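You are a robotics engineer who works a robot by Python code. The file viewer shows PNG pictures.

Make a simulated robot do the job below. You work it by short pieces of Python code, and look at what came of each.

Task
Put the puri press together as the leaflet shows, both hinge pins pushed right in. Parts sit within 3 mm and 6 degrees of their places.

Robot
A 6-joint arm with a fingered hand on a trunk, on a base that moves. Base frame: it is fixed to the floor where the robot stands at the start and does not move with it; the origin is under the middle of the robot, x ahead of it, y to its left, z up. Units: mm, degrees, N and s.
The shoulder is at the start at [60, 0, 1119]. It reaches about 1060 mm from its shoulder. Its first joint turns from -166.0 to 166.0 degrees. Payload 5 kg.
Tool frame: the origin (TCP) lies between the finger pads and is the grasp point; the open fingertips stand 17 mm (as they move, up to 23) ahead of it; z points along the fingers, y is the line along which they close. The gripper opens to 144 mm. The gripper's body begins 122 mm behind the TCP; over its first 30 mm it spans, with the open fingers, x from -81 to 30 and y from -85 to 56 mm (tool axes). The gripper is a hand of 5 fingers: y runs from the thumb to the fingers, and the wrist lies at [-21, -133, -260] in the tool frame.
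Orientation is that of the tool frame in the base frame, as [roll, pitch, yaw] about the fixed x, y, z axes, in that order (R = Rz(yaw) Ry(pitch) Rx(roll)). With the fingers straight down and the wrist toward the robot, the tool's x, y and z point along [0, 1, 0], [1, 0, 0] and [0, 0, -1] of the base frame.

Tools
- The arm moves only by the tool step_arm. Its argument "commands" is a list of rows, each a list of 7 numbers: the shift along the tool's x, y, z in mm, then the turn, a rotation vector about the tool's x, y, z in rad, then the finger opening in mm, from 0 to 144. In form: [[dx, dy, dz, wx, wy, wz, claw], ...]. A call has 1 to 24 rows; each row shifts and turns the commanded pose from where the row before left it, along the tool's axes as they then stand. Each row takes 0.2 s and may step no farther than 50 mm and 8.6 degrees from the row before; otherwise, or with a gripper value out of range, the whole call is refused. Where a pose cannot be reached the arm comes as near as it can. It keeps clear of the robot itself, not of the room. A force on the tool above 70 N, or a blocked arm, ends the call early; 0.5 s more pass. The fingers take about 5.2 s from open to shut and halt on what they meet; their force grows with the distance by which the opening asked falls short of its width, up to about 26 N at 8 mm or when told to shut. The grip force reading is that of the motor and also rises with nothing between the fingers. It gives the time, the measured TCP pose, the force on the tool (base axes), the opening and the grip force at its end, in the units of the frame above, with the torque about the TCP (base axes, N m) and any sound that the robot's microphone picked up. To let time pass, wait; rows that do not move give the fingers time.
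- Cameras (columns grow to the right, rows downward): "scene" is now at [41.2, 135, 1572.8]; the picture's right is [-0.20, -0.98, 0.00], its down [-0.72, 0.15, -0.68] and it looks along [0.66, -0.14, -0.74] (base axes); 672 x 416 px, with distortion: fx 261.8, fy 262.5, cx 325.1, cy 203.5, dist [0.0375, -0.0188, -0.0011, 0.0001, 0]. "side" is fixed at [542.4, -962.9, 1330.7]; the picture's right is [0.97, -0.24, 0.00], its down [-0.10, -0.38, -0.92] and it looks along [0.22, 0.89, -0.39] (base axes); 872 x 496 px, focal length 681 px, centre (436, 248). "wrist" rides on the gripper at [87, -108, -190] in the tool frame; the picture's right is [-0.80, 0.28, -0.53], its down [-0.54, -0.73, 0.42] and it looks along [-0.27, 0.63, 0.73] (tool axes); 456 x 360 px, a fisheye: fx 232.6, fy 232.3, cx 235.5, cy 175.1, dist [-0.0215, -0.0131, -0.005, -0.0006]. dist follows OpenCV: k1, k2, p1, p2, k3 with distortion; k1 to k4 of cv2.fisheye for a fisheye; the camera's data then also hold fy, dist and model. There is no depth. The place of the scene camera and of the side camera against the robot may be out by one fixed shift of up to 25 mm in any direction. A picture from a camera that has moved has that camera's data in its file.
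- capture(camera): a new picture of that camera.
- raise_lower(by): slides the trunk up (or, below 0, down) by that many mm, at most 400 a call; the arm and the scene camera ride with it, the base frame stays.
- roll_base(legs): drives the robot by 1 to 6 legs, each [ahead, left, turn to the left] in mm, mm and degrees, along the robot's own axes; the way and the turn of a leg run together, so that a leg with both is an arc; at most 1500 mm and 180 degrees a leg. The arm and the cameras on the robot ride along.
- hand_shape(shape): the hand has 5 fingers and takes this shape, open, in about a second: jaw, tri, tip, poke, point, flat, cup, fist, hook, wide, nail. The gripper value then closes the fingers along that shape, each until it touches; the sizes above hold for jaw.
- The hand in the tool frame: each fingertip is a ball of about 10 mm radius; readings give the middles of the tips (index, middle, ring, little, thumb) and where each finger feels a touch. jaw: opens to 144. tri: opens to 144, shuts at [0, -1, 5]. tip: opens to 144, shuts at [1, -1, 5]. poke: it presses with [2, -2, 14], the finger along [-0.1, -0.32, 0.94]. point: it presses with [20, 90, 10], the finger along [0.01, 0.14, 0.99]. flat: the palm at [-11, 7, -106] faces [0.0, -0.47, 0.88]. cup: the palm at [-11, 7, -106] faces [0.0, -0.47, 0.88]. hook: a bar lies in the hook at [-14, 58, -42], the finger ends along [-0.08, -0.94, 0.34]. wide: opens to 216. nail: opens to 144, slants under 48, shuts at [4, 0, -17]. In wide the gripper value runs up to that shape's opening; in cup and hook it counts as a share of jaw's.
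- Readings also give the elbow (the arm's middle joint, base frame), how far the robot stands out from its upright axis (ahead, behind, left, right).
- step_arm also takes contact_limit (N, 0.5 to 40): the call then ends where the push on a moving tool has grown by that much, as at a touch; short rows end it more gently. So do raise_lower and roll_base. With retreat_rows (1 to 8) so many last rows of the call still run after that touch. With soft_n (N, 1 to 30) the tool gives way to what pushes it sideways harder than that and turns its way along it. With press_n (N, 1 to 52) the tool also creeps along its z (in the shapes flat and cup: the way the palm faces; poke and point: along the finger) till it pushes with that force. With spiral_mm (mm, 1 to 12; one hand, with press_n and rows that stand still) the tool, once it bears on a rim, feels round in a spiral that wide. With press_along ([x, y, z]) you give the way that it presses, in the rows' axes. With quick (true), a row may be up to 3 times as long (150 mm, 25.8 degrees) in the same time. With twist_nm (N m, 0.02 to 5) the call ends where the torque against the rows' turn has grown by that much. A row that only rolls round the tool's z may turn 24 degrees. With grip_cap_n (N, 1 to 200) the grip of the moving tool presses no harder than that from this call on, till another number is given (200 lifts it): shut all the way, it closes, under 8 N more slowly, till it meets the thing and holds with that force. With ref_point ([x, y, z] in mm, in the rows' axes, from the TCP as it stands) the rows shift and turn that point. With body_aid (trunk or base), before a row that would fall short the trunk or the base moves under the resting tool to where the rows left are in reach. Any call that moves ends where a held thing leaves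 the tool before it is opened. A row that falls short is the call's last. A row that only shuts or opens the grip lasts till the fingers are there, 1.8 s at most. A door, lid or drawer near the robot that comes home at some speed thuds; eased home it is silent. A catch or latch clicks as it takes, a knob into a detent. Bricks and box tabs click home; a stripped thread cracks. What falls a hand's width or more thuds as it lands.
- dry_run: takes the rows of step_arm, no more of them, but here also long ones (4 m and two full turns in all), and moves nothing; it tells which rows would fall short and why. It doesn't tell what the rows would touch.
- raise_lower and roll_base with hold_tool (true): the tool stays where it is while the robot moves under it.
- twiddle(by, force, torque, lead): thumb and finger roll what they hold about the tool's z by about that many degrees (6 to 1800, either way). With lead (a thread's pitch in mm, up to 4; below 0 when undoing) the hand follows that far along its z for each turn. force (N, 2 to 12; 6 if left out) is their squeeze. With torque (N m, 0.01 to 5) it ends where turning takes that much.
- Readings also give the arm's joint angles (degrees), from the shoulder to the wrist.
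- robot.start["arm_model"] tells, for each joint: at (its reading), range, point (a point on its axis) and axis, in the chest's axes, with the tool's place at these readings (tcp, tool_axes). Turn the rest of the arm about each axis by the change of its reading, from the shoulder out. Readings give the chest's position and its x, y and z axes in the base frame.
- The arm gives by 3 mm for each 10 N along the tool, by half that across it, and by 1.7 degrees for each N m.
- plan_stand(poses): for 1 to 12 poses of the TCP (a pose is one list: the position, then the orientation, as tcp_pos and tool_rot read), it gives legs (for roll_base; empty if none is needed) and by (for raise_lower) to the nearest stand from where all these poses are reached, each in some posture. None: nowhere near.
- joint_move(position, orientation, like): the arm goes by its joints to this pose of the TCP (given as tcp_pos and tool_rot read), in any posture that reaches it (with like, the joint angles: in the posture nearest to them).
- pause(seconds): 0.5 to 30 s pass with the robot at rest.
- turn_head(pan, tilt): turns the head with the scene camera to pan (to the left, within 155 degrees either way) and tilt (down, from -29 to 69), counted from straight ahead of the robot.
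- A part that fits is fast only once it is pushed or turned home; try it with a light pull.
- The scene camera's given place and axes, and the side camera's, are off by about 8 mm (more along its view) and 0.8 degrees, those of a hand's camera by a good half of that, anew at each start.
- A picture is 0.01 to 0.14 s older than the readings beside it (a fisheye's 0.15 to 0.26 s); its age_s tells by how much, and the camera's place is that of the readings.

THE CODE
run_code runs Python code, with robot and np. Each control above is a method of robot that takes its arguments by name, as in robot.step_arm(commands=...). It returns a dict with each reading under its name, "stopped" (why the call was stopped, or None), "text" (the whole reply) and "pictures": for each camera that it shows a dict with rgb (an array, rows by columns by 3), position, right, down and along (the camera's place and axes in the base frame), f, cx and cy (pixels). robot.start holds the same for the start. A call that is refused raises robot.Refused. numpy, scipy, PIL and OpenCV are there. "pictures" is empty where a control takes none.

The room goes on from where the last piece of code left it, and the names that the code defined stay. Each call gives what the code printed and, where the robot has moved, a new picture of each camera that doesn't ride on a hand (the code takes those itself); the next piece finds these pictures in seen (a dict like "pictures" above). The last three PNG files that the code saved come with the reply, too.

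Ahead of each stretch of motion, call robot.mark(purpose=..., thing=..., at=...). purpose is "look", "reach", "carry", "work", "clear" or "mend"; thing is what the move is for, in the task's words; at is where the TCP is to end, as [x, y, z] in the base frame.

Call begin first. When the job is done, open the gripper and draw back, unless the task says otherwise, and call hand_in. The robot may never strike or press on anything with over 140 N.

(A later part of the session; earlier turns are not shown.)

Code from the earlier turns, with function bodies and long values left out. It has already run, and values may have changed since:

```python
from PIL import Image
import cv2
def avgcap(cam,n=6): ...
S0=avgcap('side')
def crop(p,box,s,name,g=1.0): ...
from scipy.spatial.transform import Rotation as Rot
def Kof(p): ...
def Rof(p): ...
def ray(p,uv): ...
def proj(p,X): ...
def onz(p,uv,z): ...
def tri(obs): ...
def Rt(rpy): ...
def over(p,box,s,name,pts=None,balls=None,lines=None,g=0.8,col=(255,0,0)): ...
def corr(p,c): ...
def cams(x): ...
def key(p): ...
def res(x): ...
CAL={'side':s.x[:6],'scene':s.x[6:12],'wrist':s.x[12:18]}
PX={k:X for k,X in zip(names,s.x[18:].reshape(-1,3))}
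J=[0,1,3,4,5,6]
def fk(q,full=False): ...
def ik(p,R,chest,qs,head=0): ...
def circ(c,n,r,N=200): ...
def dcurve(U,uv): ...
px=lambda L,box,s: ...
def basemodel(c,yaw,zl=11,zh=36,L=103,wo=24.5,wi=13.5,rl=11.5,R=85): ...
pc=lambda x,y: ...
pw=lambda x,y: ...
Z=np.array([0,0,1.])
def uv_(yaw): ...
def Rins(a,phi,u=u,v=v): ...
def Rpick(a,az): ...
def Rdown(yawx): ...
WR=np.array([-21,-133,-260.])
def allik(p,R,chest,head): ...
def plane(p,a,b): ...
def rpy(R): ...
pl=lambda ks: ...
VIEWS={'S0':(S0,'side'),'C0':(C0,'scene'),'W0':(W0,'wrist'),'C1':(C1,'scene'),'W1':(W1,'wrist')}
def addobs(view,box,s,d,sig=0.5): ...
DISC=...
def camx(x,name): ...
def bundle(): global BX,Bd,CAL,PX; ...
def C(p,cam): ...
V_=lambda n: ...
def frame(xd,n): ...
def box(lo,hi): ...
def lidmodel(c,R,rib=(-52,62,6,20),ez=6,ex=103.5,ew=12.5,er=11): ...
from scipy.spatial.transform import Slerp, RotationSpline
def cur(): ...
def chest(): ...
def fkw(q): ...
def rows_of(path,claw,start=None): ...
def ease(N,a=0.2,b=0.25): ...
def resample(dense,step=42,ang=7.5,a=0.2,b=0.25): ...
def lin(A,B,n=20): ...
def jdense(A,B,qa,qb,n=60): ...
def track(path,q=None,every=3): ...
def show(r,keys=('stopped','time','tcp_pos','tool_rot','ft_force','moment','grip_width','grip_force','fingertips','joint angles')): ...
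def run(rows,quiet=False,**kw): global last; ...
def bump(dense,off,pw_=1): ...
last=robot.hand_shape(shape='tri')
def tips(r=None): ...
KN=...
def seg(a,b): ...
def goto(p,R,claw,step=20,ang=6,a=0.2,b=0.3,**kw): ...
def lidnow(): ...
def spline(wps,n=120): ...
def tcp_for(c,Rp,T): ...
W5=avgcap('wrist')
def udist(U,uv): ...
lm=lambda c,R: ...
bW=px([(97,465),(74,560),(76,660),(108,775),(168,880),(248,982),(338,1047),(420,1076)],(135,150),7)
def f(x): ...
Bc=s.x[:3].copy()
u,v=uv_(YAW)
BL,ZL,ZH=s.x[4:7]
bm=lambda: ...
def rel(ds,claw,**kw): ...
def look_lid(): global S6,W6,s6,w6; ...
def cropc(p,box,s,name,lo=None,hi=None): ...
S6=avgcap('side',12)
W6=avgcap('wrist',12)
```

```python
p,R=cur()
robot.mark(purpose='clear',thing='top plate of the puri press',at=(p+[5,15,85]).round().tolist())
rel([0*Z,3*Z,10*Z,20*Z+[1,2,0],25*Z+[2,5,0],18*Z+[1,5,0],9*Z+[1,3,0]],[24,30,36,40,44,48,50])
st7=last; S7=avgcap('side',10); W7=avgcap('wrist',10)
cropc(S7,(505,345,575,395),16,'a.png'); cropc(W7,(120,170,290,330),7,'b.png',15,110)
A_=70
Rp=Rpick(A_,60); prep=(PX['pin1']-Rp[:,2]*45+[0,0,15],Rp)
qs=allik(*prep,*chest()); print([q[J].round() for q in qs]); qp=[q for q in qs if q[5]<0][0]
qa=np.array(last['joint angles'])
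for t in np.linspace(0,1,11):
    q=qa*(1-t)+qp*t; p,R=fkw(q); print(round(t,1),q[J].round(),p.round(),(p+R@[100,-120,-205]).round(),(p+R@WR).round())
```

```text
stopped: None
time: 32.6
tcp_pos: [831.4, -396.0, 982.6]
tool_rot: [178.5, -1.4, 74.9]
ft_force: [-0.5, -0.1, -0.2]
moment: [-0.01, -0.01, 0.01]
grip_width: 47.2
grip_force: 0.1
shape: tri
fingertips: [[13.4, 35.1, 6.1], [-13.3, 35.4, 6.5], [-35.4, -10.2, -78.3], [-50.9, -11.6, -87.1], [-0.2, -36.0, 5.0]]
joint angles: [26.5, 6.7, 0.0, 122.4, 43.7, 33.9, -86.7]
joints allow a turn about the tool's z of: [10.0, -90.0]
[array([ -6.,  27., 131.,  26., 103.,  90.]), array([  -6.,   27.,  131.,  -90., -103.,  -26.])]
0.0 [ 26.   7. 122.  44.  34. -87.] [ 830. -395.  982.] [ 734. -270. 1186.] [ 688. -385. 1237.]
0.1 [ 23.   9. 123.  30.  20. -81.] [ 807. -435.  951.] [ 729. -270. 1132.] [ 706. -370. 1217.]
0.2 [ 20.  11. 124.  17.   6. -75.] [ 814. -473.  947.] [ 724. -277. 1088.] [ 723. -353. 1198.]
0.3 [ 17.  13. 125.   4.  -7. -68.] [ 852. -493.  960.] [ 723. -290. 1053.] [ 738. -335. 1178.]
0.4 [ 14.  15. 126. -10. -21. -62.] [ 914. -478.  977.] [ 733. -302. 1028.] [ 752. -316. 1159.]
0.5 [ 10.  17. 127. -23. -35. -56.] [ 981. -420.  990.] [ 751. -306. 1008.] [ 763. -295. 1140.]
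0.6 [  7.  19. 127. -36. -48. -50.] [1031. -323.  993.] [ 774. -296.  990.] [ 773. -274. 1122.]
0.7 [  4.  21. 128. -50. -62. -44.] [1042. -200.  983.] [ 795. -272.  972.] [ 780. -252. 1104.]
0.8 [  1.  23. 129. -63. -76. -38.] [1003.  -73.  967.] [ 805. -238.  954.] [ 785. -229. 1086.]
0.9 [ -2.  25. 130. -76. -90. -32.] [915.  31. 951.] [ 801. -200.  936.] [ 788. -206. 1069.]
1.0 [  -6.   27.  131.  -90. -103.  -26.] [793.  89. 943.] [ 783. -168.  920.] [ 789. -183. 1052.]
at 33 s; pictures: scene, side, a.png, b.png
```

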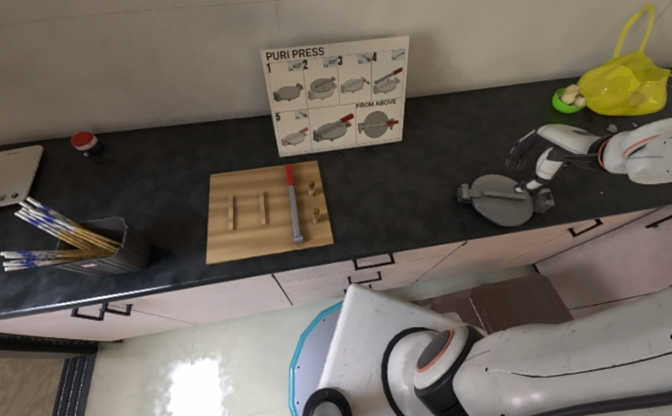

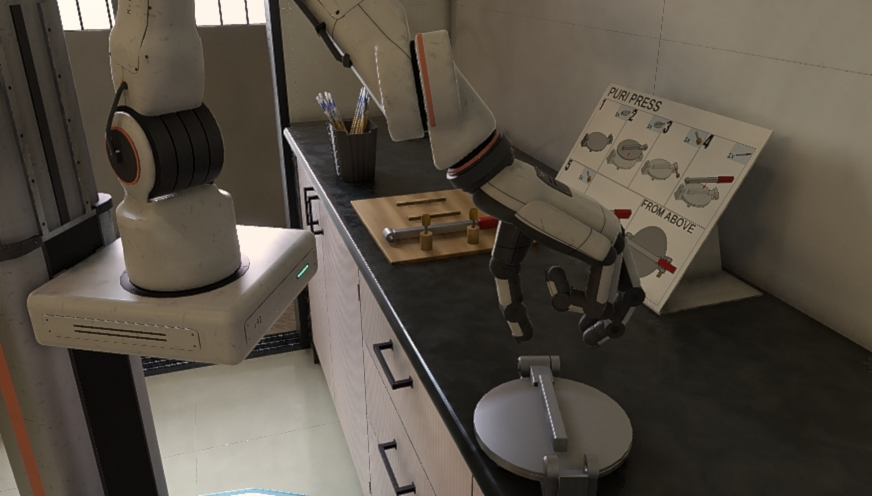

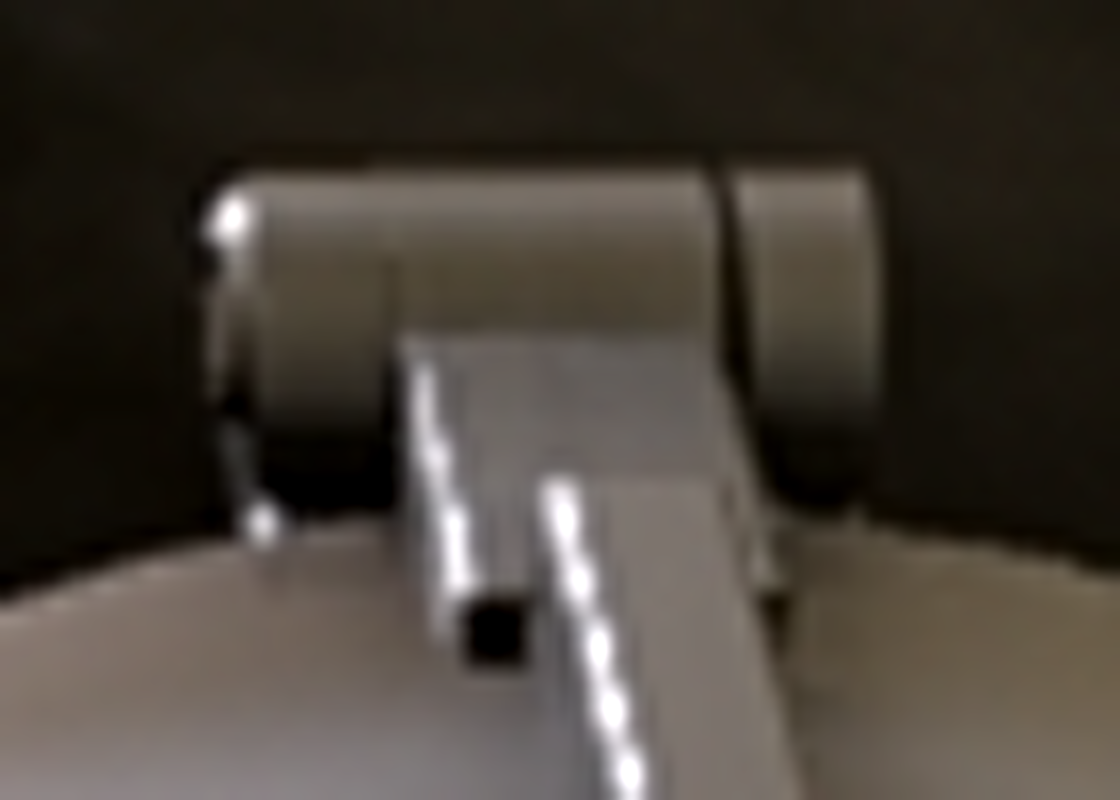

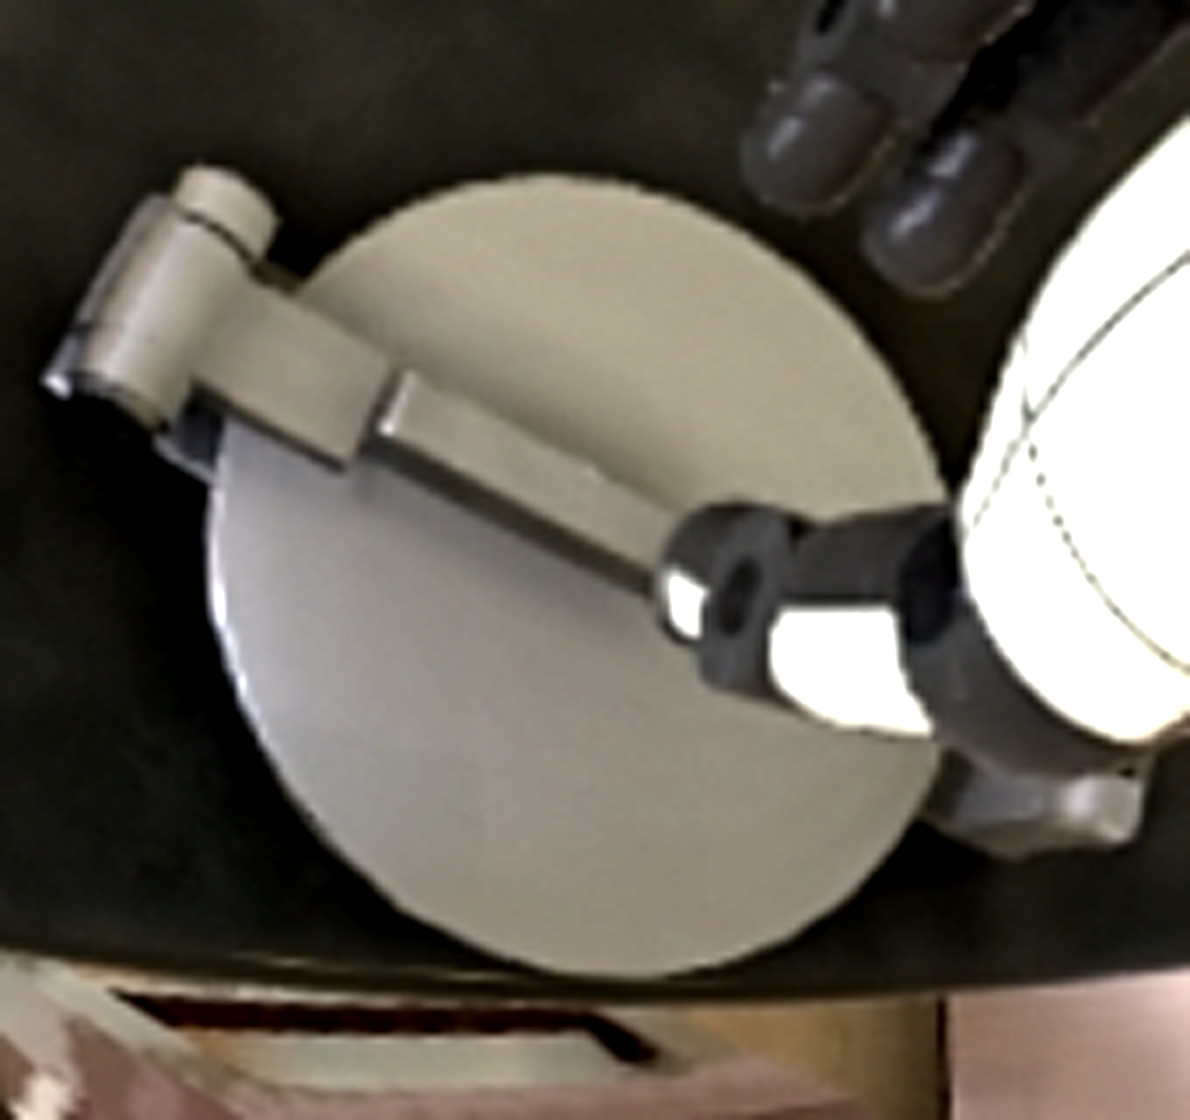

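```python
LOW=Bc+BL*u+ZL*Z; HIGH=Bc-BL*u+ZH*Z
for az in(270,295):
    Rp=Rpick(70,az); print('az',az,[q[J].round() for q in allik(PX['pin1'],Rp,*chest())])
    p,R=cur(); Rm=lin((p,R),(p,Rp),3)[1][1]
    d=spline([(p,R),([900,-120,1000],Rm),(PX['pin1']+[0,0,50],Rp)])
    q=track(resample(d),every=3)
    Ri=Rins(70,25,u,v); Rm=lin((p,Rp),(p,Ri),3)[1][1]
    d=spline([(PX['pin1']+[0,0,50],Rp),([950,-120,980],Rm),(LOW+100*v+15*Z,Ri)])
    q=track(resample(d),q,every=3)
```

```text
az 270 [array([-84.,  40., 112., -97., 103.,  44.]), array([ -84.,   40.,  112.,  147., -103.,  -72.])]
0 [ 836. -386.  984.] [ 25.   6. 123.  43.  32. -85.] 0.0
3 [ 871. -301.  994.] [  6.  -3. 132.  18.  13. -45.] 0.0
6 [ 897. -183.  999.] [-23.  -5. 136. -81.  30.  53.] 0.0
9 [895. -63. 998.] [-51.   5. 132. -93.  63.  55.] 0.0
12 [858.  51. 981.] [-72.  21. 122. -97.  90.  47.] 0.0
15 [819. 117. 965.] [-83.  32. 114. -98. 104.  39.] 0.0
16 [814. 126. 963.] [-84.  33. 113. -98. 106.  38.] 0.0
0 [821. 117. 965.] [-82.  32. 115. -98. 102.  38.] 0.0
3 [881.  41. 975.] [-67.  18. 123. -92.  76.  34.] 0.0
6 [941. -66. 980.] [-41.  10. 121. -66.  44.   2.] 0.0
9 [ 950. -169.  974.] [-19.  14. 109. -19.  46. -66.] 0.0
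12 [ 949. -267.  937.] [  -4.   34.   86.  -12.   75. -106.] 0.0
15 [ 948. -329.  900.] [   2.   52.   62.  -22.  100. -125.] 0.0
16 [ 948. -337.  895.] [   3.   55.   58.  -24.  104. -128.] 0.0
az 295 [array([ -89.,   31.,  132., -112.,   89.,   58.]), array([-89.,  31., 132., 121., -89., -69.])]
0 [ 836. -386.  984.] [ 25.   6. 123.  44.  32. -86.] 0.0
3 [ 871. -301.  994.] [  9.  -3. 133.  45.  14. -76.] 0.0
6 [ 897. -183.  999.] [ -18.   -9.  142.   90.  -18. -102.] 0.0
9 [895. -63. 998.] [-48.  -4. 143.  97. -50. -87.] 0.0
12 [858.  51. 981.] [-74.  11. 139. 111. -76. -78.] 0.0
15 [819. 117. 965.] [-87.  21. 134. 122. -89. -76.] 0.0
16 [814. 126. 963.] [-89.  23. 133. 123. -90. -76.] 0.0
0 [821. 116. 965.] [-87.  20. 135. 121. -87. -78.] 0.0
3 [883.  38. 975.] [ -65.    6.  139.  103.  -57. -104.] 0.0
6 [943. -74. 980.] [ -35.    3.  130.  129.  -22. -172.] 9.9
7 [ 950. -113.  980.] [ -30.    5.  131.  124.  -18. -172.] 53.3
8 [ 950. -150.  978.] [ -25.    6.  132.  116.  -12. -172.] 93.7
9 [ 950. -186.  970.] [ -17.    9.  133.  103.   -1. -172.] 129.5
12 [ 949. -288.  925.] [  -1.   39.   79.  -13.   83. -117.] 0.0
15 [ 948. -337.  895.] [   3.   55.   58.  -24.  104. -128.] 0.0
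at 33 s; pictures: none, as the robot has not moved
```

```python
HP=np.array([[110,-120,-208],[95,-108,-185],[100,-135,-200],[34,30,-80],[34,-50,-100],[10,-94,10],[10,91,10],[-82,0,-100]],float)
def clear(path,every=2):
    for i,(p,R) in enumerate(path):
        if i%every==0 or i==len(path)-1:
            X=p+HP@R.T; print(i,'cam',X[np.argmin(X[:3,2])].round(),'hand',X[3+np.argmin(X[3:,2])].round())
AZ=264; Rp=Rpick(70,AZ); p,R=cur()
G=np.array([1,-1,4.5])
ppre=PX['pin1']+[0,0,1]-Rp@G+[0,0,38]
for fr,mid in((0.45,[905,-120,1000]),(0.55,[890,-120,1000]),(0.5,[930,-120,1000])):
    Rm=Slerp([0,1],Rot.from_matrix([R,Rp]))(fr).as_matrix()
    path=resample(spline([(p,R),(mid,Rm),(ppre,Rp)]),step=32,ang=5); print(fr,len(path)); track(path,every=2)
clear(path)
print(robot.dry_run(commands=rows_of(path,34)[:24])['text'])
```

```text
0.45 22
0 [ 835. -389.  984.] [ 25.   6. 123.  43.  33. -85.] 0.0
2 [ 850. -359.  988.] [ 19.   3. 126.  41.  26. -77.] 0.0
4 [ 872. -306.  994.] [  8.  -2. 131.  20.  15. -47.] 0.0
6 [ 890. -246.  998.] [ -7.  -5. 133. -45.  16.  23.] 0.0
8 [ 901. -183. 1000.] [-22.  -4. 134. -74.  30.  49.] 0.0
10 [ 905. -120. 1000.] [-36.  -1. 132. -84.  47.  54.] 0.0
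12 [899. -58. 997.] [-50.   6. 128. -89.  65.  53.] 0.0
14 [883.   3. 988.] [-62.  15. 123. -92.  80.  50.] 0.0
16 [859.  59. 975.] [-71.  25. 117. -94.  94.  45.] 0.0
18 [835. 100. 964.] [-78.  32. 112. -96. 103.  40.] 0.0
20 [819. 124. 956.] [-81.  36. 108. -97. 108.  36.] 0.0
21 [815. 129. 954.] [-82.  37. 107. -97. 110.  35.] 0.0
0.55 21
0 [ 835. -389.  984.] [ 25.   6. 123.  43.  32. -85.] 0.0
2 [ 848. -356.  989.] [ 18.   1. 127.  40.  24. -76.] 0.0
4 [ 867. -298.  995.] [  5.  -4. 133.   3.  12. -29.] 0.0
6 [ 881. -235.  999.] [-12.  -6. 136. -67.  21.  41.] 0.0
8 [ 888. -170. 1000.] [-29.  -4. 136. -85.  40.  54.] 0.0
10 [ 890. -105. 1000.] [-44.   2. 133. -91.  59.  54.] 0.0
12 [882. -41. 995.] [-56.  10. 128. -93.  75.  51.] 0.0
14 [865.  21. 984.] [-67.  19. 122. -94.  88.  47.] 0.0
16 [843.  76. 970.] [-75.  28. 115. -95.  99.  42.] 0.0
18 [825. 112. 960.] [-80.  34. 110. -96. 106.  38.] 0.0
20 [815. 129. 954.] [-82.  37. 107. -97. 110.  35.] 0.0
0.5 23
0 [ 836. -390.  984.] [ 25.   6. 123.  43.  33. -85.] 0.0
2 [ 854. -363.  988.] [ 19.   3. 125.  41.  26. -77.] 0.0
4 [ 881. -315.  993.] [  8.  -0. 128.  20.  15. -48.] 0.0
6 [ 906. -257.  997.] [ -6.  -2. 130. -45.  15.  22.] 0.0
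8 [ 923. -197.  999.] [-21.  -1. 130. -75.  30.  49.] 0.0
10 [ 930. -135. 1000.] [-35.   3. 128. -85.  47.  53.] 0.0
12 [926. -72. 998.] [-47.   9. 125. -90.  63.  52.] 0.0
14 [909. -12. 990.] [-58.  16. 121. -93.  77.  49.] 0.0
16 [881.  43. 979.] [-68.  24. 117. -95.  90.  45.] 0.0
18 [850.  88. 967.] [-75.  31. 112. -96. 100.  40.] 0.0
20 [827. 116. 959.] [-80.  35. 109. -96. 107.  37.] 0.0
22 [815. 129. 954.] [-82.  37. 107. -97. 110.  35.] 0.0
0 cam [ 751. -271. 1167.] hand [ 748. -356.  971.]
2 cam [ 770. -234. 1165.] hand [ 766. -330.  974.]
4 cam [ 800. -169. 1158.] hand [ 792. -284.  979.]
6 cam [ 827.  -93. 1144.] hand [ 816. -230.  981.]
8 cam [ 845.  -15. 1125.] hand [ 832. -173.  982.]
10 cam [ 853.   62. 1101.] hand [ 839. -114.  982.]
12 cam [ 848.  136. 1072.] hand [834. -56. 981.]
14 cam [ 830.  204. 1036.] hand [816.   0. 974.]
16 cam [792. 291. 997.] hand [788.  52. 963.]
18 cam [758. 335. 959.] hand [757.  94. 953.]
20 cam [733. 361. 934.] hand [733. 120. 945.]
22 cam [720. 374. 922.] hand [721. 133. 942.]
every row is in reach
fingertips at the last pose, as now bent (base frame): [[850.0, 126.0, 941.0], [849.0, 117.0, 965.0], [812.0, 193.0, 1015.0], [810.0, 196.0, 1033.0], [779.0, 130.0, 953.0]]
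at 33 s; pictures: scene, side
```

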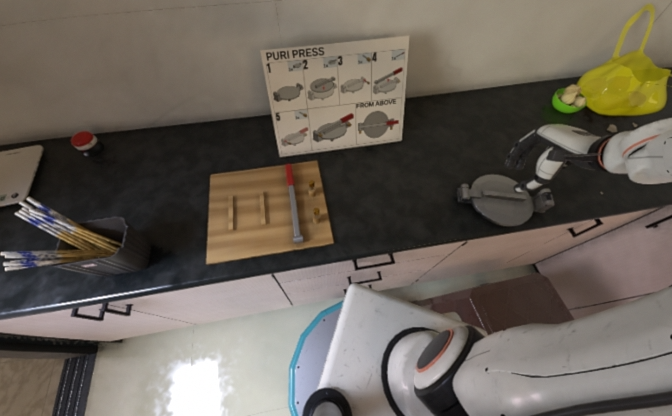

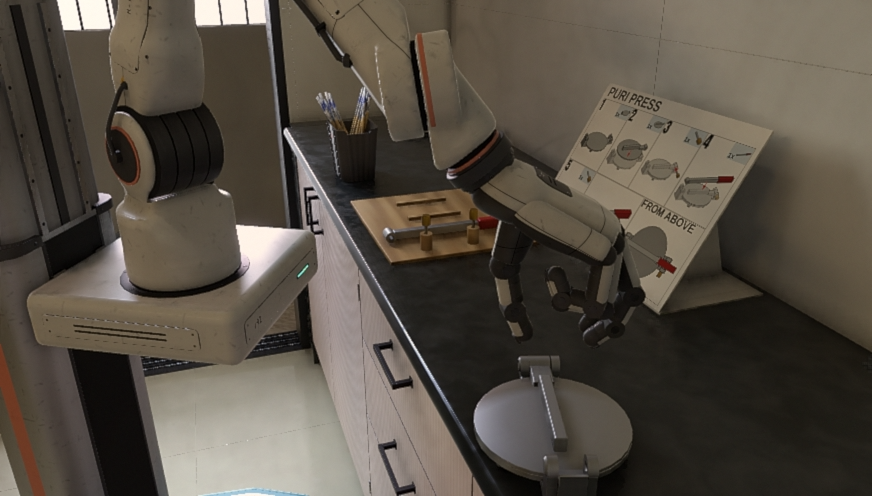

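```python
def jtrack(path,q=None):
    q=np.array(last['joint angles']) if q is None else q; c,h=chest(); Q=[q]; em=0
    for p,R in path:
        q,e=ik(p,R,c,q,h); Q.append(q); em=max(em,e)
    Q=np.array(Q); return Q,em
p,R=cur()
for ry in(-8,-15):
  for rz in(0,-10):
    Rm=Rot.from_euler('yz',[ry,rz],degrees=True).as_matrix()@Slerp([0,1],Rot.from_matrix([R,Rp]))(0.4).as_matrix()
    path=resample(spline([(p,R),([925,-160,1000],Rm),(ppre,Rp)]),step=32,ang=5.5); Q,em=jtrack(path); print(ry,rz,len(path),np.abs(np.diff(Q,axis=0)).max(0).round(),Q[:,5].min().round(),Q[:,3].max().round(),em)
```

```text
-8 0 22 [ 8.  4.  0.  3. 59. 10. 60.] 7.0 136.0 1.2169253163085093e-11
-8 -10 22 [ 8.  4.  0.  3. 56. 10. 59.] 10.0 133.0 9.324837298615333e-12
-15 0 22 [ 8.  5.  0.  4. 45. 10. 37.] -110.0 141.0 2.104702459728217e-11
-15 -10 22 [  8.   4.   0.   3. 101.  11. 105.] 7.0 137.0 1.795319226214363e-11
at 33 s; pictures: none, as the robot has not moved
```

```python
for ry in(8,15):
  for rz in(0,-10):
    Rm=Rot.from_euler('yz',[ry,rz],degrees=True).as_matrix()@Slerp([0,1],Rot.from_matrix([R,Rp]))(0.45).as_matrix()
    path=resample(spline([(p,R),([850,-140,1000],Rm),(ppre,Rp)]),step=32,ang=5.5); Q,em=jtrack(path); print(ry,rz,len(path),np.abs(np.diff(Q,axis=0)).max(0).round(),Q[:,5].min().round(),Q[:,3].max().round(),em)
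qp=Q[-1]
path=resample(jdense(cur(),(ppre,Rp),last['joint angles'],qp),step=32,ang=5.5); track(path,every=2)
```

```text
8 0 21 [ 8.  6.  0.  4. 29.  9. 30.] 17.0 137.0 1.4439801114527111e-11
8 -10 21 [ 8.  5.  0.  3. 28.  9. 32.] 18.0 135.0 1.0398456463513918e-11
15 0 21 [ 8.  5.  0.  4. 23.  8. 25.] 21.0 133.0 9.350064417065966e-12
15 -10 21 [ 8.  5.  0.  3. 25.  9. 28.] 22.0 131.0 1.2960146881542643e-11
0 [ 834. -390.  981.] [ 26.   7. 122.  42.  35. -86.] 0.0
2 [ 842. -368.  975.] [ 24.   8. 122.  40.  36. -83.] 0.0
4 [ 851. -332.  965.] [ 20.   9. 121.  35.  39. -79.] 0.0
6 [ 857. -280.  951.] [ 15.  10. 120.  28.  42. -73.] 0.0
8 [ 854. -218.  935.] [  8.  12. 119.  19.  47. -65.] 0.0
10 [ 838. -159.  921.] [ -1.  14. 118.   9.  53. -56.] 0.0
12 [ 814. -112.  910.] [ -9.  17. 117.  -2.  59. -47.] 0.0
14 [790. -80. 904.] [-17.  19. 116. -13.  65. -38.] 0.0
16 [771. -59. 902.] [-25.  21. 115. -24.  70. -29.] 0.0
18 [759. -44. 903.] [-33.  24. 114. -34.  76. -20.] 0.0
20 [756. -32. 907.] [-41.  26. 113. -44.  81. -11.] 0.0
22 [760. -20. 913.] [-48.  28. 112. -53.  86.  -3.] 0.0
24 [769.  -3. 919.] [-55.  30. 111. -62.  91.   5.] 0.0
26 [780.  17. 926.] [-62.  32. 110. -70.  96.  12.] 0.0
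28 [793.  44. 934.] [-68.  33. 109. -78. 100.  19.] 0.0
30 [802.  70. 941.] [-73.  35. 109. -85. 103.  25.] 0.0
32 [809.  94. 947.] [-77.  36. 108. -90. 106.  29.] 0.0
34 [813. 113. 951.] [-80.  37. 108. -94. 108.  33.] 0.0
36 [815. 125. 954.] [-82.  37. 107. -96. 109.  35.] 0.0
37 [815. 129. 954.] [-82.  37. 107. -97. 110.  35.] 0.0
at 33 s; pictures: none, as the robot has not moved
```

```python
robot.mark(purpose='reach',thing='first hinge pin',at=(PX['pin1']-Rp@G).round().tolist())
last=robot.hand_shape(shape='tip'); show(last)
p,R=cur()
Rm=Rot.from_euler('y',15,degrees=True).as_matrix()@Slerp([0,1],Rot.from_matrix([R,Rp]))(0.45).as_matrix()
path=resample(spline([(p,R),([835,-140,1000],Rm),(ppre,Rp)]),step=29,ang=5); print(len(path))
run(rows_of(path,32)); st8=last
S8=avgcap('side'); W8=avgcap('wrist')
def cyl(c,ax,r,a,b): ax=np.array(ax,float); return [circ(c+a*ax,ax,r,30),circ(c+b*ax,ax,r,30)]
pm=lambda c:cyl(c,Z,7.2,-9.5,9.5)
over(C(W8,'wrist'),(0,0,456,360),2.5,'a.png',lines=pm(PX['pin1'])+pm(PX['pin2']),balls=tips(),pts=np.array(list(PX.values())))
over(C(S8,'side'),(380,160,500,260),10,'b.png',lines=pm(PX['pin1'])+pm(PX['pin2']),balls=tips(),g=0.6)
```

```text
stopped: None
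time: 33.5
tcp_pos: [831.3, -396.1, 982.2]
tool_rot: [178.5, -1.5, 74.7]
ft_force: [0.7, 0.5, 0.3]
moment: [0.01, 0.01, 0.0]
grip_width: 133.5
grip_force: 0.0
shape: tip
fingertips: [[0.4, 77.0, 4.8], [-13.0, -5.0, -65.6], [-35.4, -10.2, -78.3], [-50.9, -11.6, -87.1], [0.1, -81.1, 2.8]]
joint angles: [26.6, 6.8, 0.0, 122.3, 43.7, 34.0, -86.8]
23
stopped: None
time: 39.8
tcp_pos: [813.8, 129.7, 953.9]
tool_rot: [-179.7, 69.8, 84.2]
ft_force: [0.8, 0.5, -0.6]
moment: [0.02, -0.01, -0.02]
grip_width: 37.0
grip_force: 0.1
shape: tip
fingertips: [[9.3, 25.6, 6.5], [-20.7, -6.3, -67.4], [-35.4, -10.2, -78.3], [-50.9, -12.7, -88.2], [-0.3, -26.9, 4.4]]
joint angles: [-82.2, 37.0, 0.0, 107.9, -96.4, 109.3, 35.6]
joints allow a turn about the tool's z of: [50.0, -160.0]
at 40 s; pictures: scene, side, a.png, b.png
```

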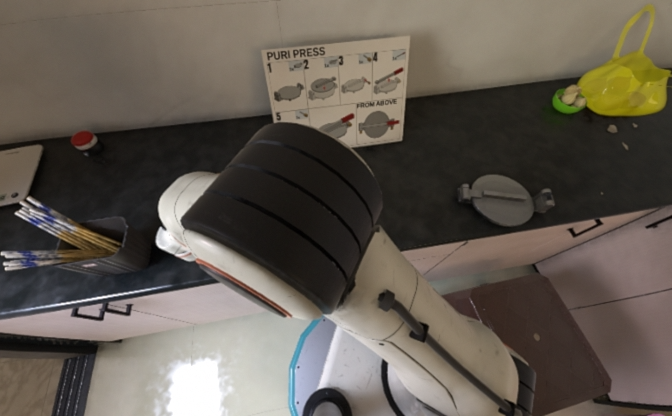

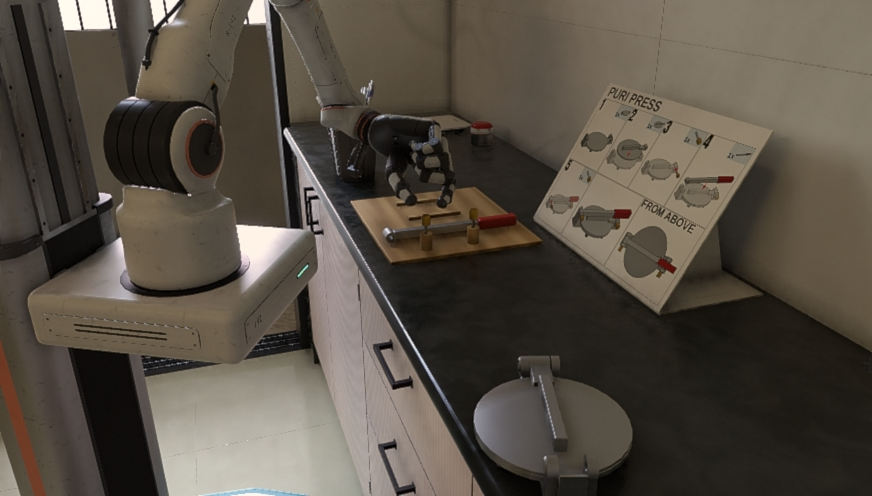

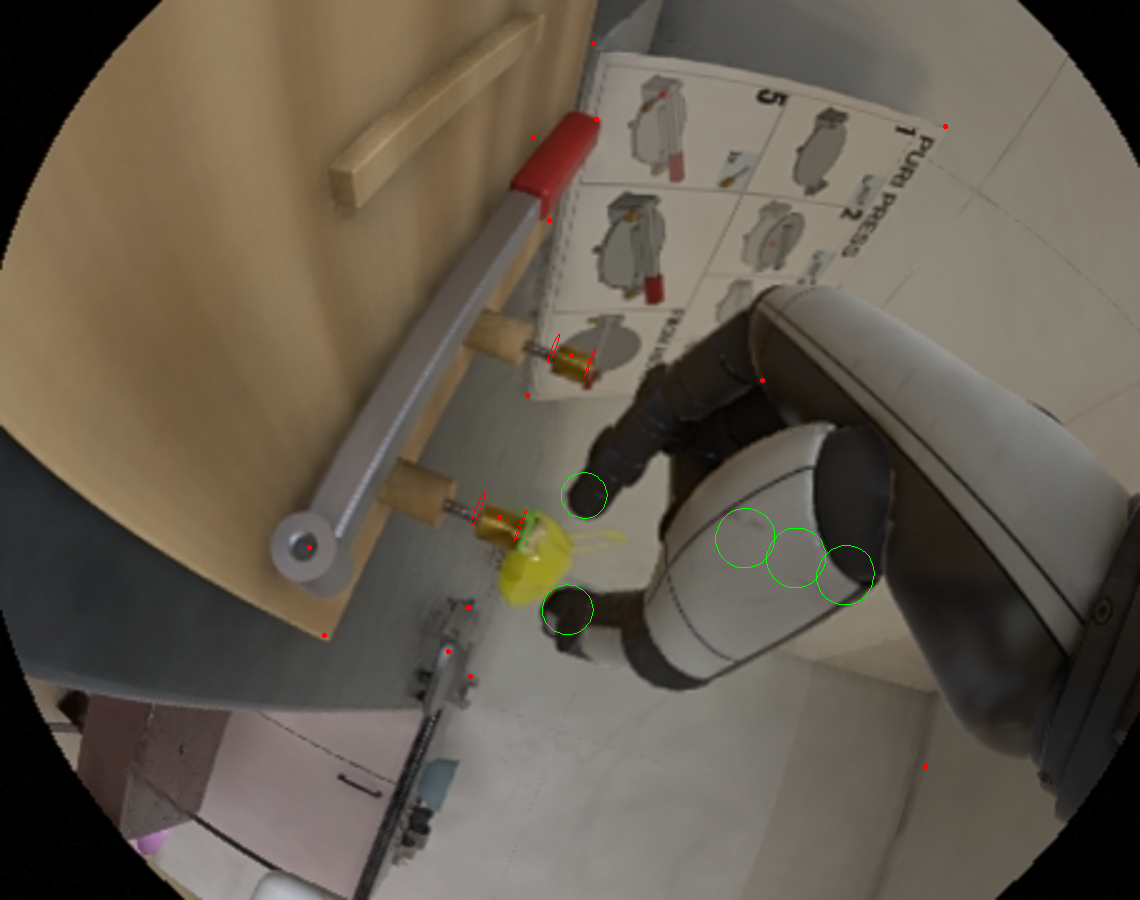

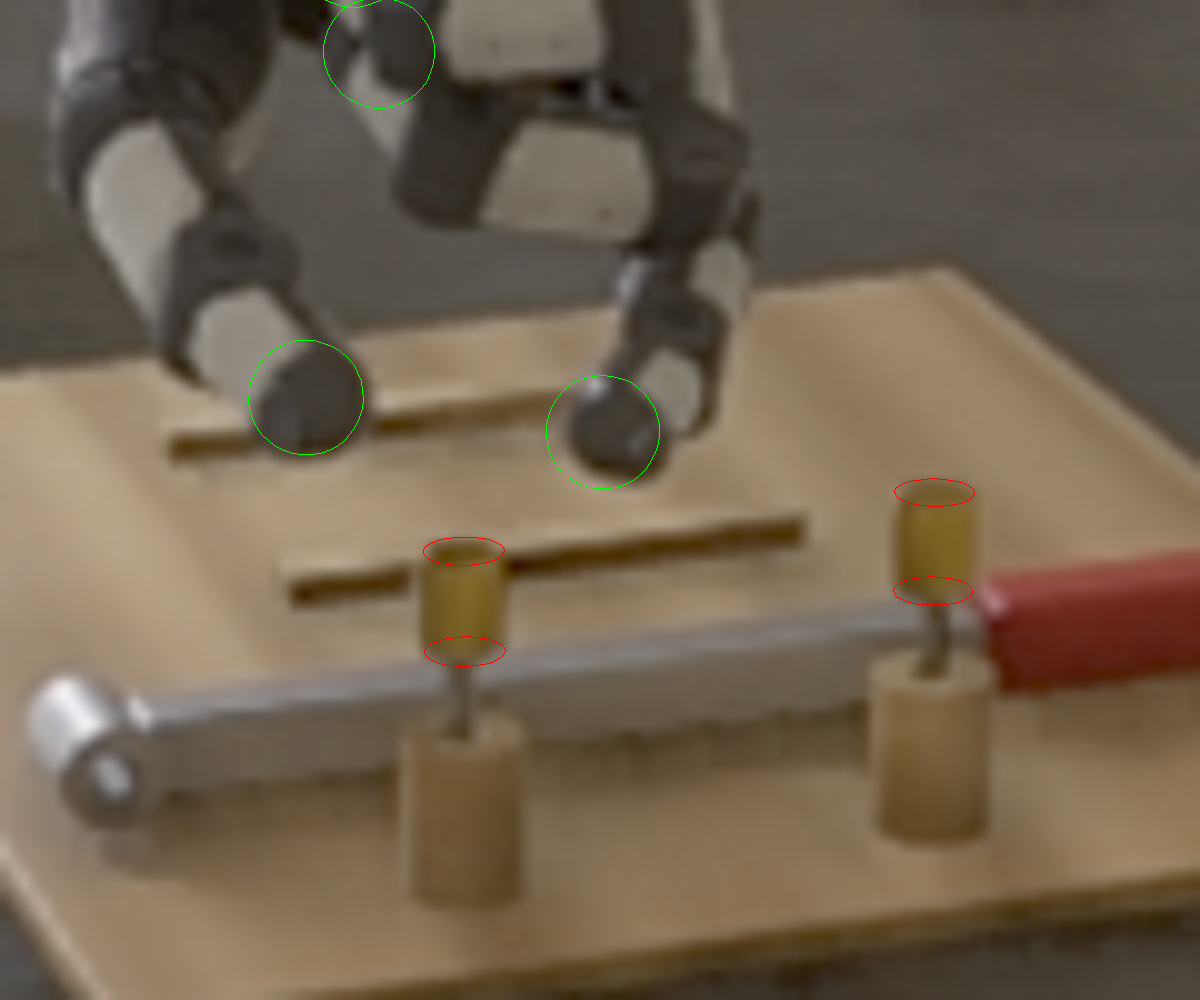

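```python
crop(W8,(100,180,250,270),9,'a.png',0.7)
crop(W8,(180,30,260,170),8,'b.png',0.7)
print(robot.capture(camera='wrist').keys())
```

```text
dict_keys(['stopped', 'text', 'taken', 'pictures'])
at 40 s; pictures: a.png, b.png
```

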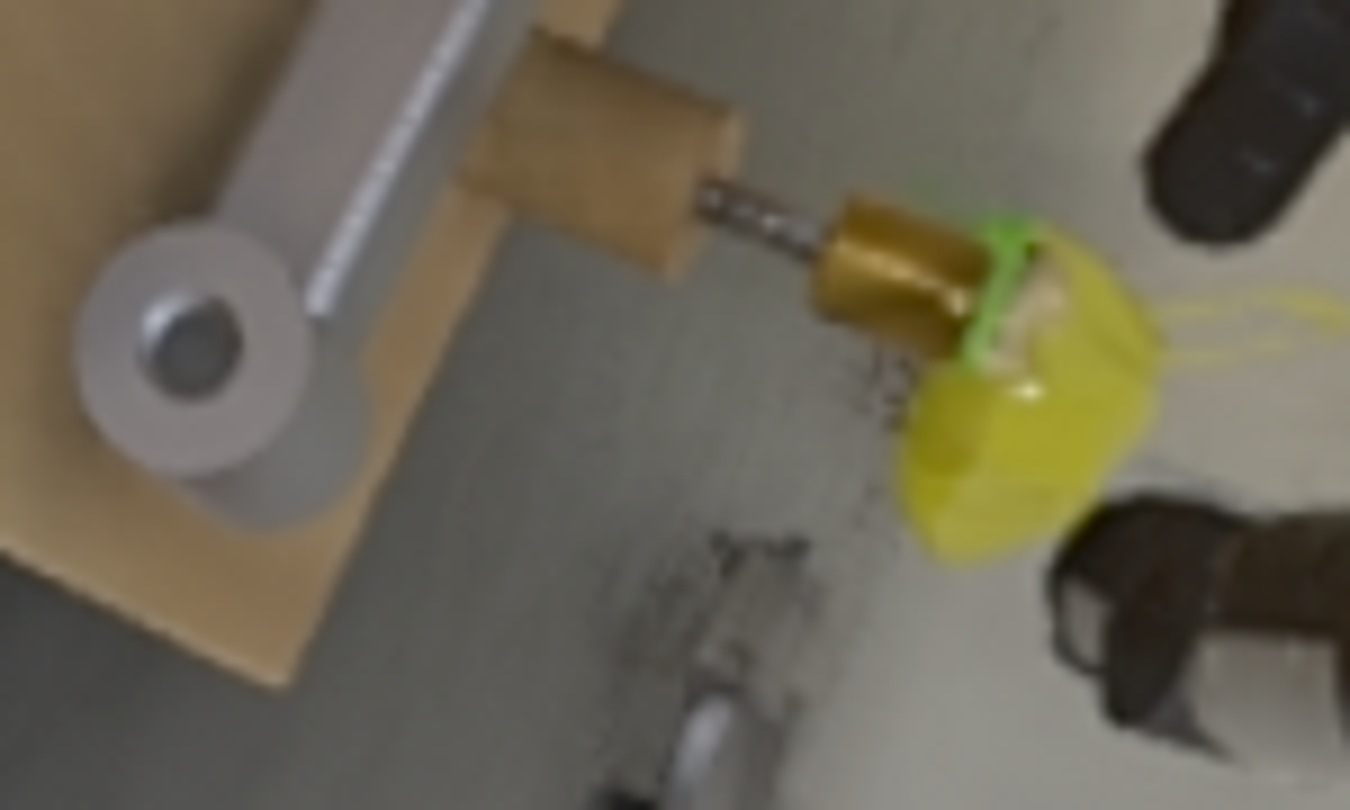

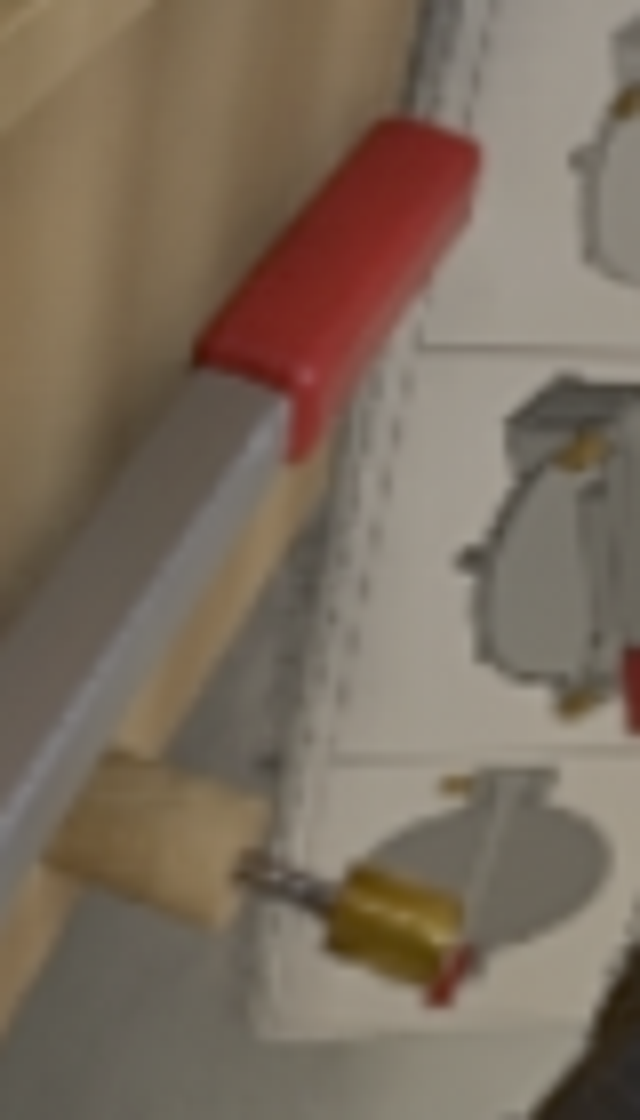

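```python
CAL_old=dict(CAL)
VIEWS['W8']=(W8,'wrist'); VIEWS['W5']=(W5,'wrist'); DISC.append(('W5',bW[:5]))
addobs('W8',(100,180),9,dict(pin1=(902,277),b_nr=(287,688)))
addobs('W8',(180,30),8,dict(pin2=(394,924),l_br=(258,1040)))
addobs('W8',(0,0),2.5,dict(l_tl=(945,130)),1.0)
addobs('S0',(380,160),10,dict(pin1=(463,603),pin2=(936,541)),0.3)
t8=tips(st8)
KN+=[('W8',t8[0],px((1215,178),(100,180),9),1.0),('S0',t8[4],px((312,401),(380,160),10),0.7),('S0',t8[0],px((617,428),(380,160),10),0.7)]
bundle()
p,R=cur()
w8=C(W8,'wrist'); s8=C(S8,'side')
X,e=tri([(w8,px((902,277),(100,180),9)),(s8,px((463,603),(380,160),10))]); print(X,e,(X-p)@R,(PX['pin1']-p)@R)
print(BX[25:25+6*len(VIEWS)].reshape(-1,6))
d=np.linalg.norm(X-w8['position']); 
ang=lambda a,b:np.arccos(ray(w8,px(a,(100,180),9))@ray(w8,px(b,(100,180),9)))*d
print('head len',ang((832,253),(972,301)),'dia',ang((920,217),(883,337)),'shaft',ang((770,198),(755,240)),'free',ang((700,195),(825,245)),'holder',ang((500,115),(705,195)))
```

```text
52.07137028766503 305 {'side': array([ 15.29,  -7.84, -10.13,   0.03,   0.01,   0.45]), 'scene': array([-1.7 ,  2.01, 13.11, -0.37,  0.2 ,  0.18]), 'wrist': array([-1.82,  0.17, -3.42, -0.02, -0.11, -0.06]), 'shift': array([ 9.43,  0.2 , -7.01])} [ 824.56 -412.75  871.62   85.08]
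{'b_fl': [1002.1, 445.6, 857.8], 'b_fr': [1027.5, 106.7, 857.9], 'b_nl': [714.2, 423.2, 857.7], 'b_nr': [739.9, 83.8, 857.7], 'l_bl': [1058.1, 228.8, 853.1], 'l_br': [1090.6, -190.9, 853.1], 'l_tl': [1207.4, 237.8, 1115.6], 'l_tr': [1239.5, -178.6, 1115.6], 'lev_end': [1008.5, 201.9, 876.8], 'lev_eye': [755.4, 180.9, 869.7], 'lid_eye': [788.3, 465.8, 863.2], 'pin1': [812.2, 124.3, 913.8], 'pin2': [901.6, 131.6, 913.8], 'rib_end': [891.2, 347.1, 894.3]}
[811.78 122.34 914.39] [array([ 0., -0.]), array([-0.,  0.])] [34.48 -1.16 20.71] [35.75 -0.98 19.02]
[[ 0.   -0.    0.   -0.   -0.    0.  ]
 [ 0.01 -0.1   0.19  0.01  0.    0.01]
 [-0.14 -0.11  0.19 -0.    0.02  0.01]
 [-0.04  0.13 -0.15 -0.02 -0.   -0.01]
 [ 0.04  0.09  0.12 -0.02  0.   -0.01]
 [ 0.24  1.25 -0.27 -0.06  0.01 -0.01]
 [-0.28 -0.81 -0.17  0.06 -0.04  0.01]
 [ 0.07 -0.17  0.07  0.01  0.    0.  ]]
head len 17.36942462300941 dia 14.840733556176481 shaft 5.258147985289838 free 15.814885575550637 holder 25.91999347975739
at 40 s; pictures: none, as the robot has not moved
```

```python
P1=(X+PX['pin1'])/2
goto(P1-Rp@[3.5,-1,5.3],Rp,24,step=11)
def look_pin(P):
    global w9,s9
    s9=C(avgcap('side'),'side'); w9=C(avgcap('wrist'),'wrist'); p,R=cur(); print('pin in tool',(P-p)@R)
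    over(w9,(150,160,290,270),9,'a.png',lines=pm(P),balls=tips()[[0,4]],g=0.7)
    c=proj(s9,P).astype(int); over(s9,(c[0]-50,c[1]-45,c[0]+50,c[1]+35),12,'b.png',balls=tips()[[0,4]],g=0.6)
pm=lambda c:cyl(c,Z,7.3,-9,9)
look_pin(P1)
```

```text
stopped: None
time: 41.1
tcp_pos: [813.4, 128.5, 920.4]
tool_rot: [-179.5, 70.1, 84.5]
ft_force: [0.3, -0.2, -0.8]
moment: [0.02, 0.03, -0.02]
grip_width: 34.2
grip_force: 9.3
shape: tip
fingertips: [[8.9, 27.3, 6.4], [-19.5, -6.2, -68.2], [-37.6, -10.1, -78.8], [-52.0, -12.3, -88.3], [-0.1, -22.4, 4.0]]
joint angles: [-82.0, 41.4, 0.0, 107.2, -95.6, 107.1, 39.7]
joints allow a turn about the tool's z of: [50.0, -160.0]
pin in tool [ 4.14 -0.86  7.12]
at 42 s; pictures: scene, side, a.png, b.png
```

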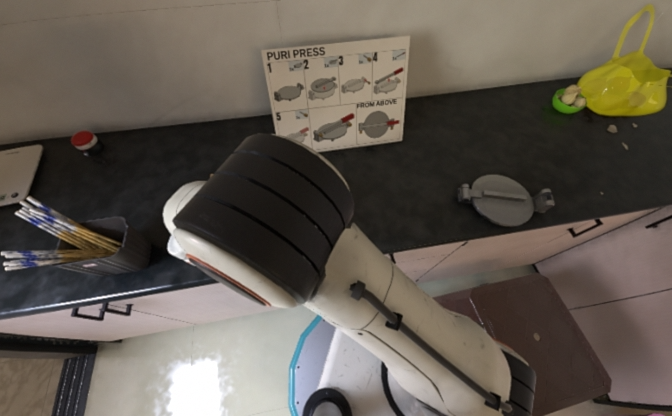

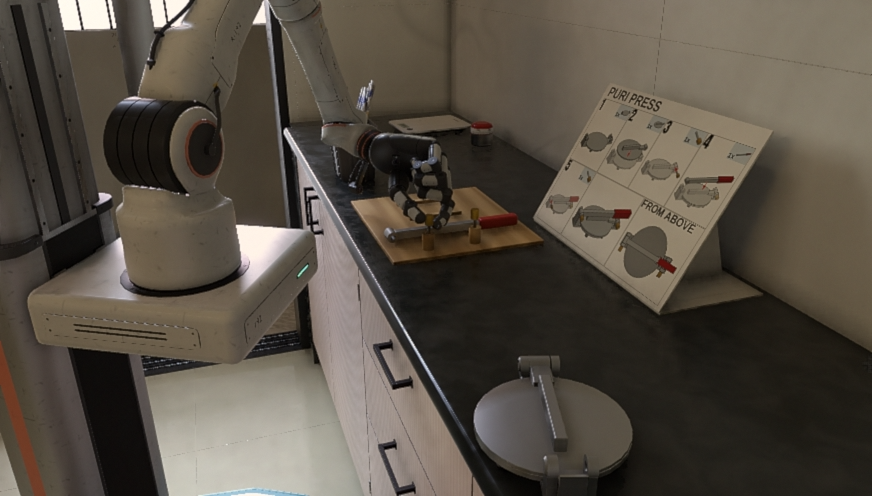

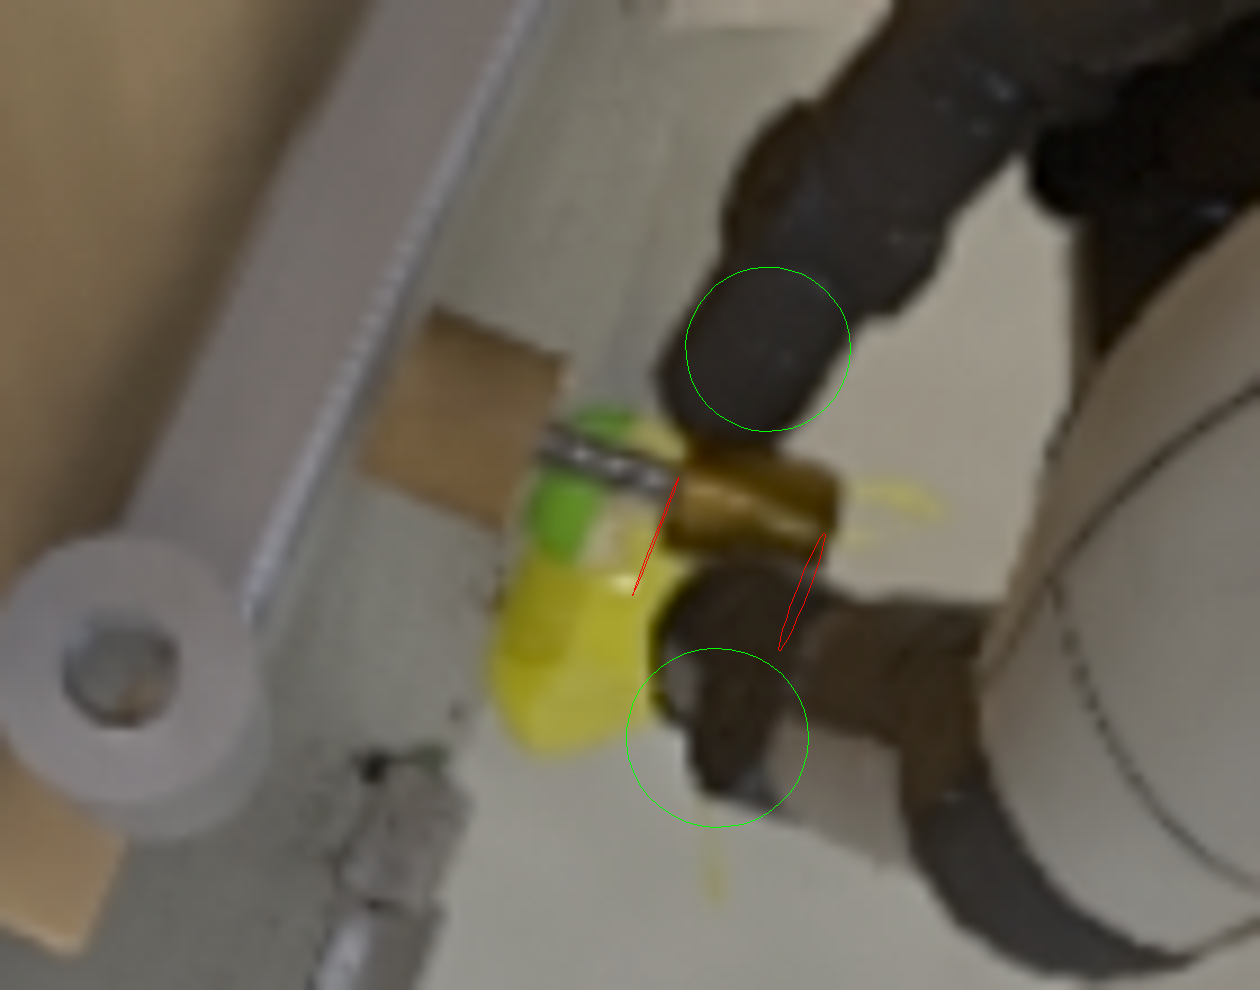

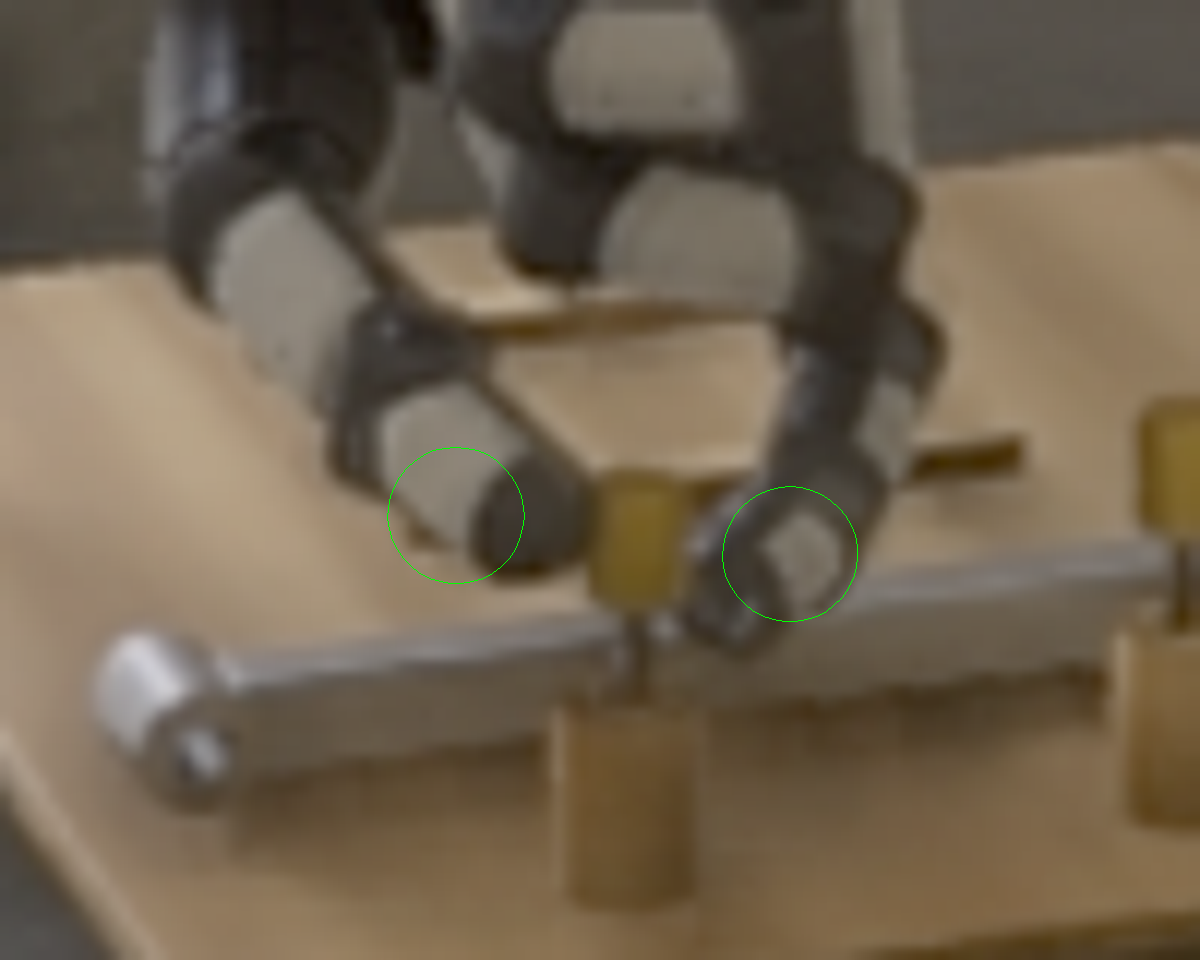

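```python
last=robot.pause(seconds=0.5); show(last)
look_pin(P1)
crop(w9,(0,0,456,360),2.5,'c.png',0.6)
```

```text
stopped: None
time: 42.5
tcp_pos: [813.4, 128.9, 920.3]
tool_rot: [180.0, 69.9, 83.9]
ft_force: [-1.0, 1.9, 0.5]
mean force: [-0.72, 0.79, 0.06]
moment: [0.04, -0.03, 0.02]
grip_width: 28.1
grip_force: 19.1
shape: tip
fingertips: [[8.3, 18.8, 3.3], [-13.8, -5.6, -81.1], [-36.1, -7.6, -91.0], [-52.7, -7.8, -98.0], [-1.3, -10.8, 2.6]]
touch: [[6.9, 13.4, 5.0], -, -, -, [-0.4, -2.9, 3.5]]
joint angles: [-82.1, 41.3, 0.0, 107.2, -95.5, 107.0, 39.9]
pin in tool [ 3.89 -0.82  7.47]
at 43 s; pictures: scene, side, a.png, b.png, c.png
```

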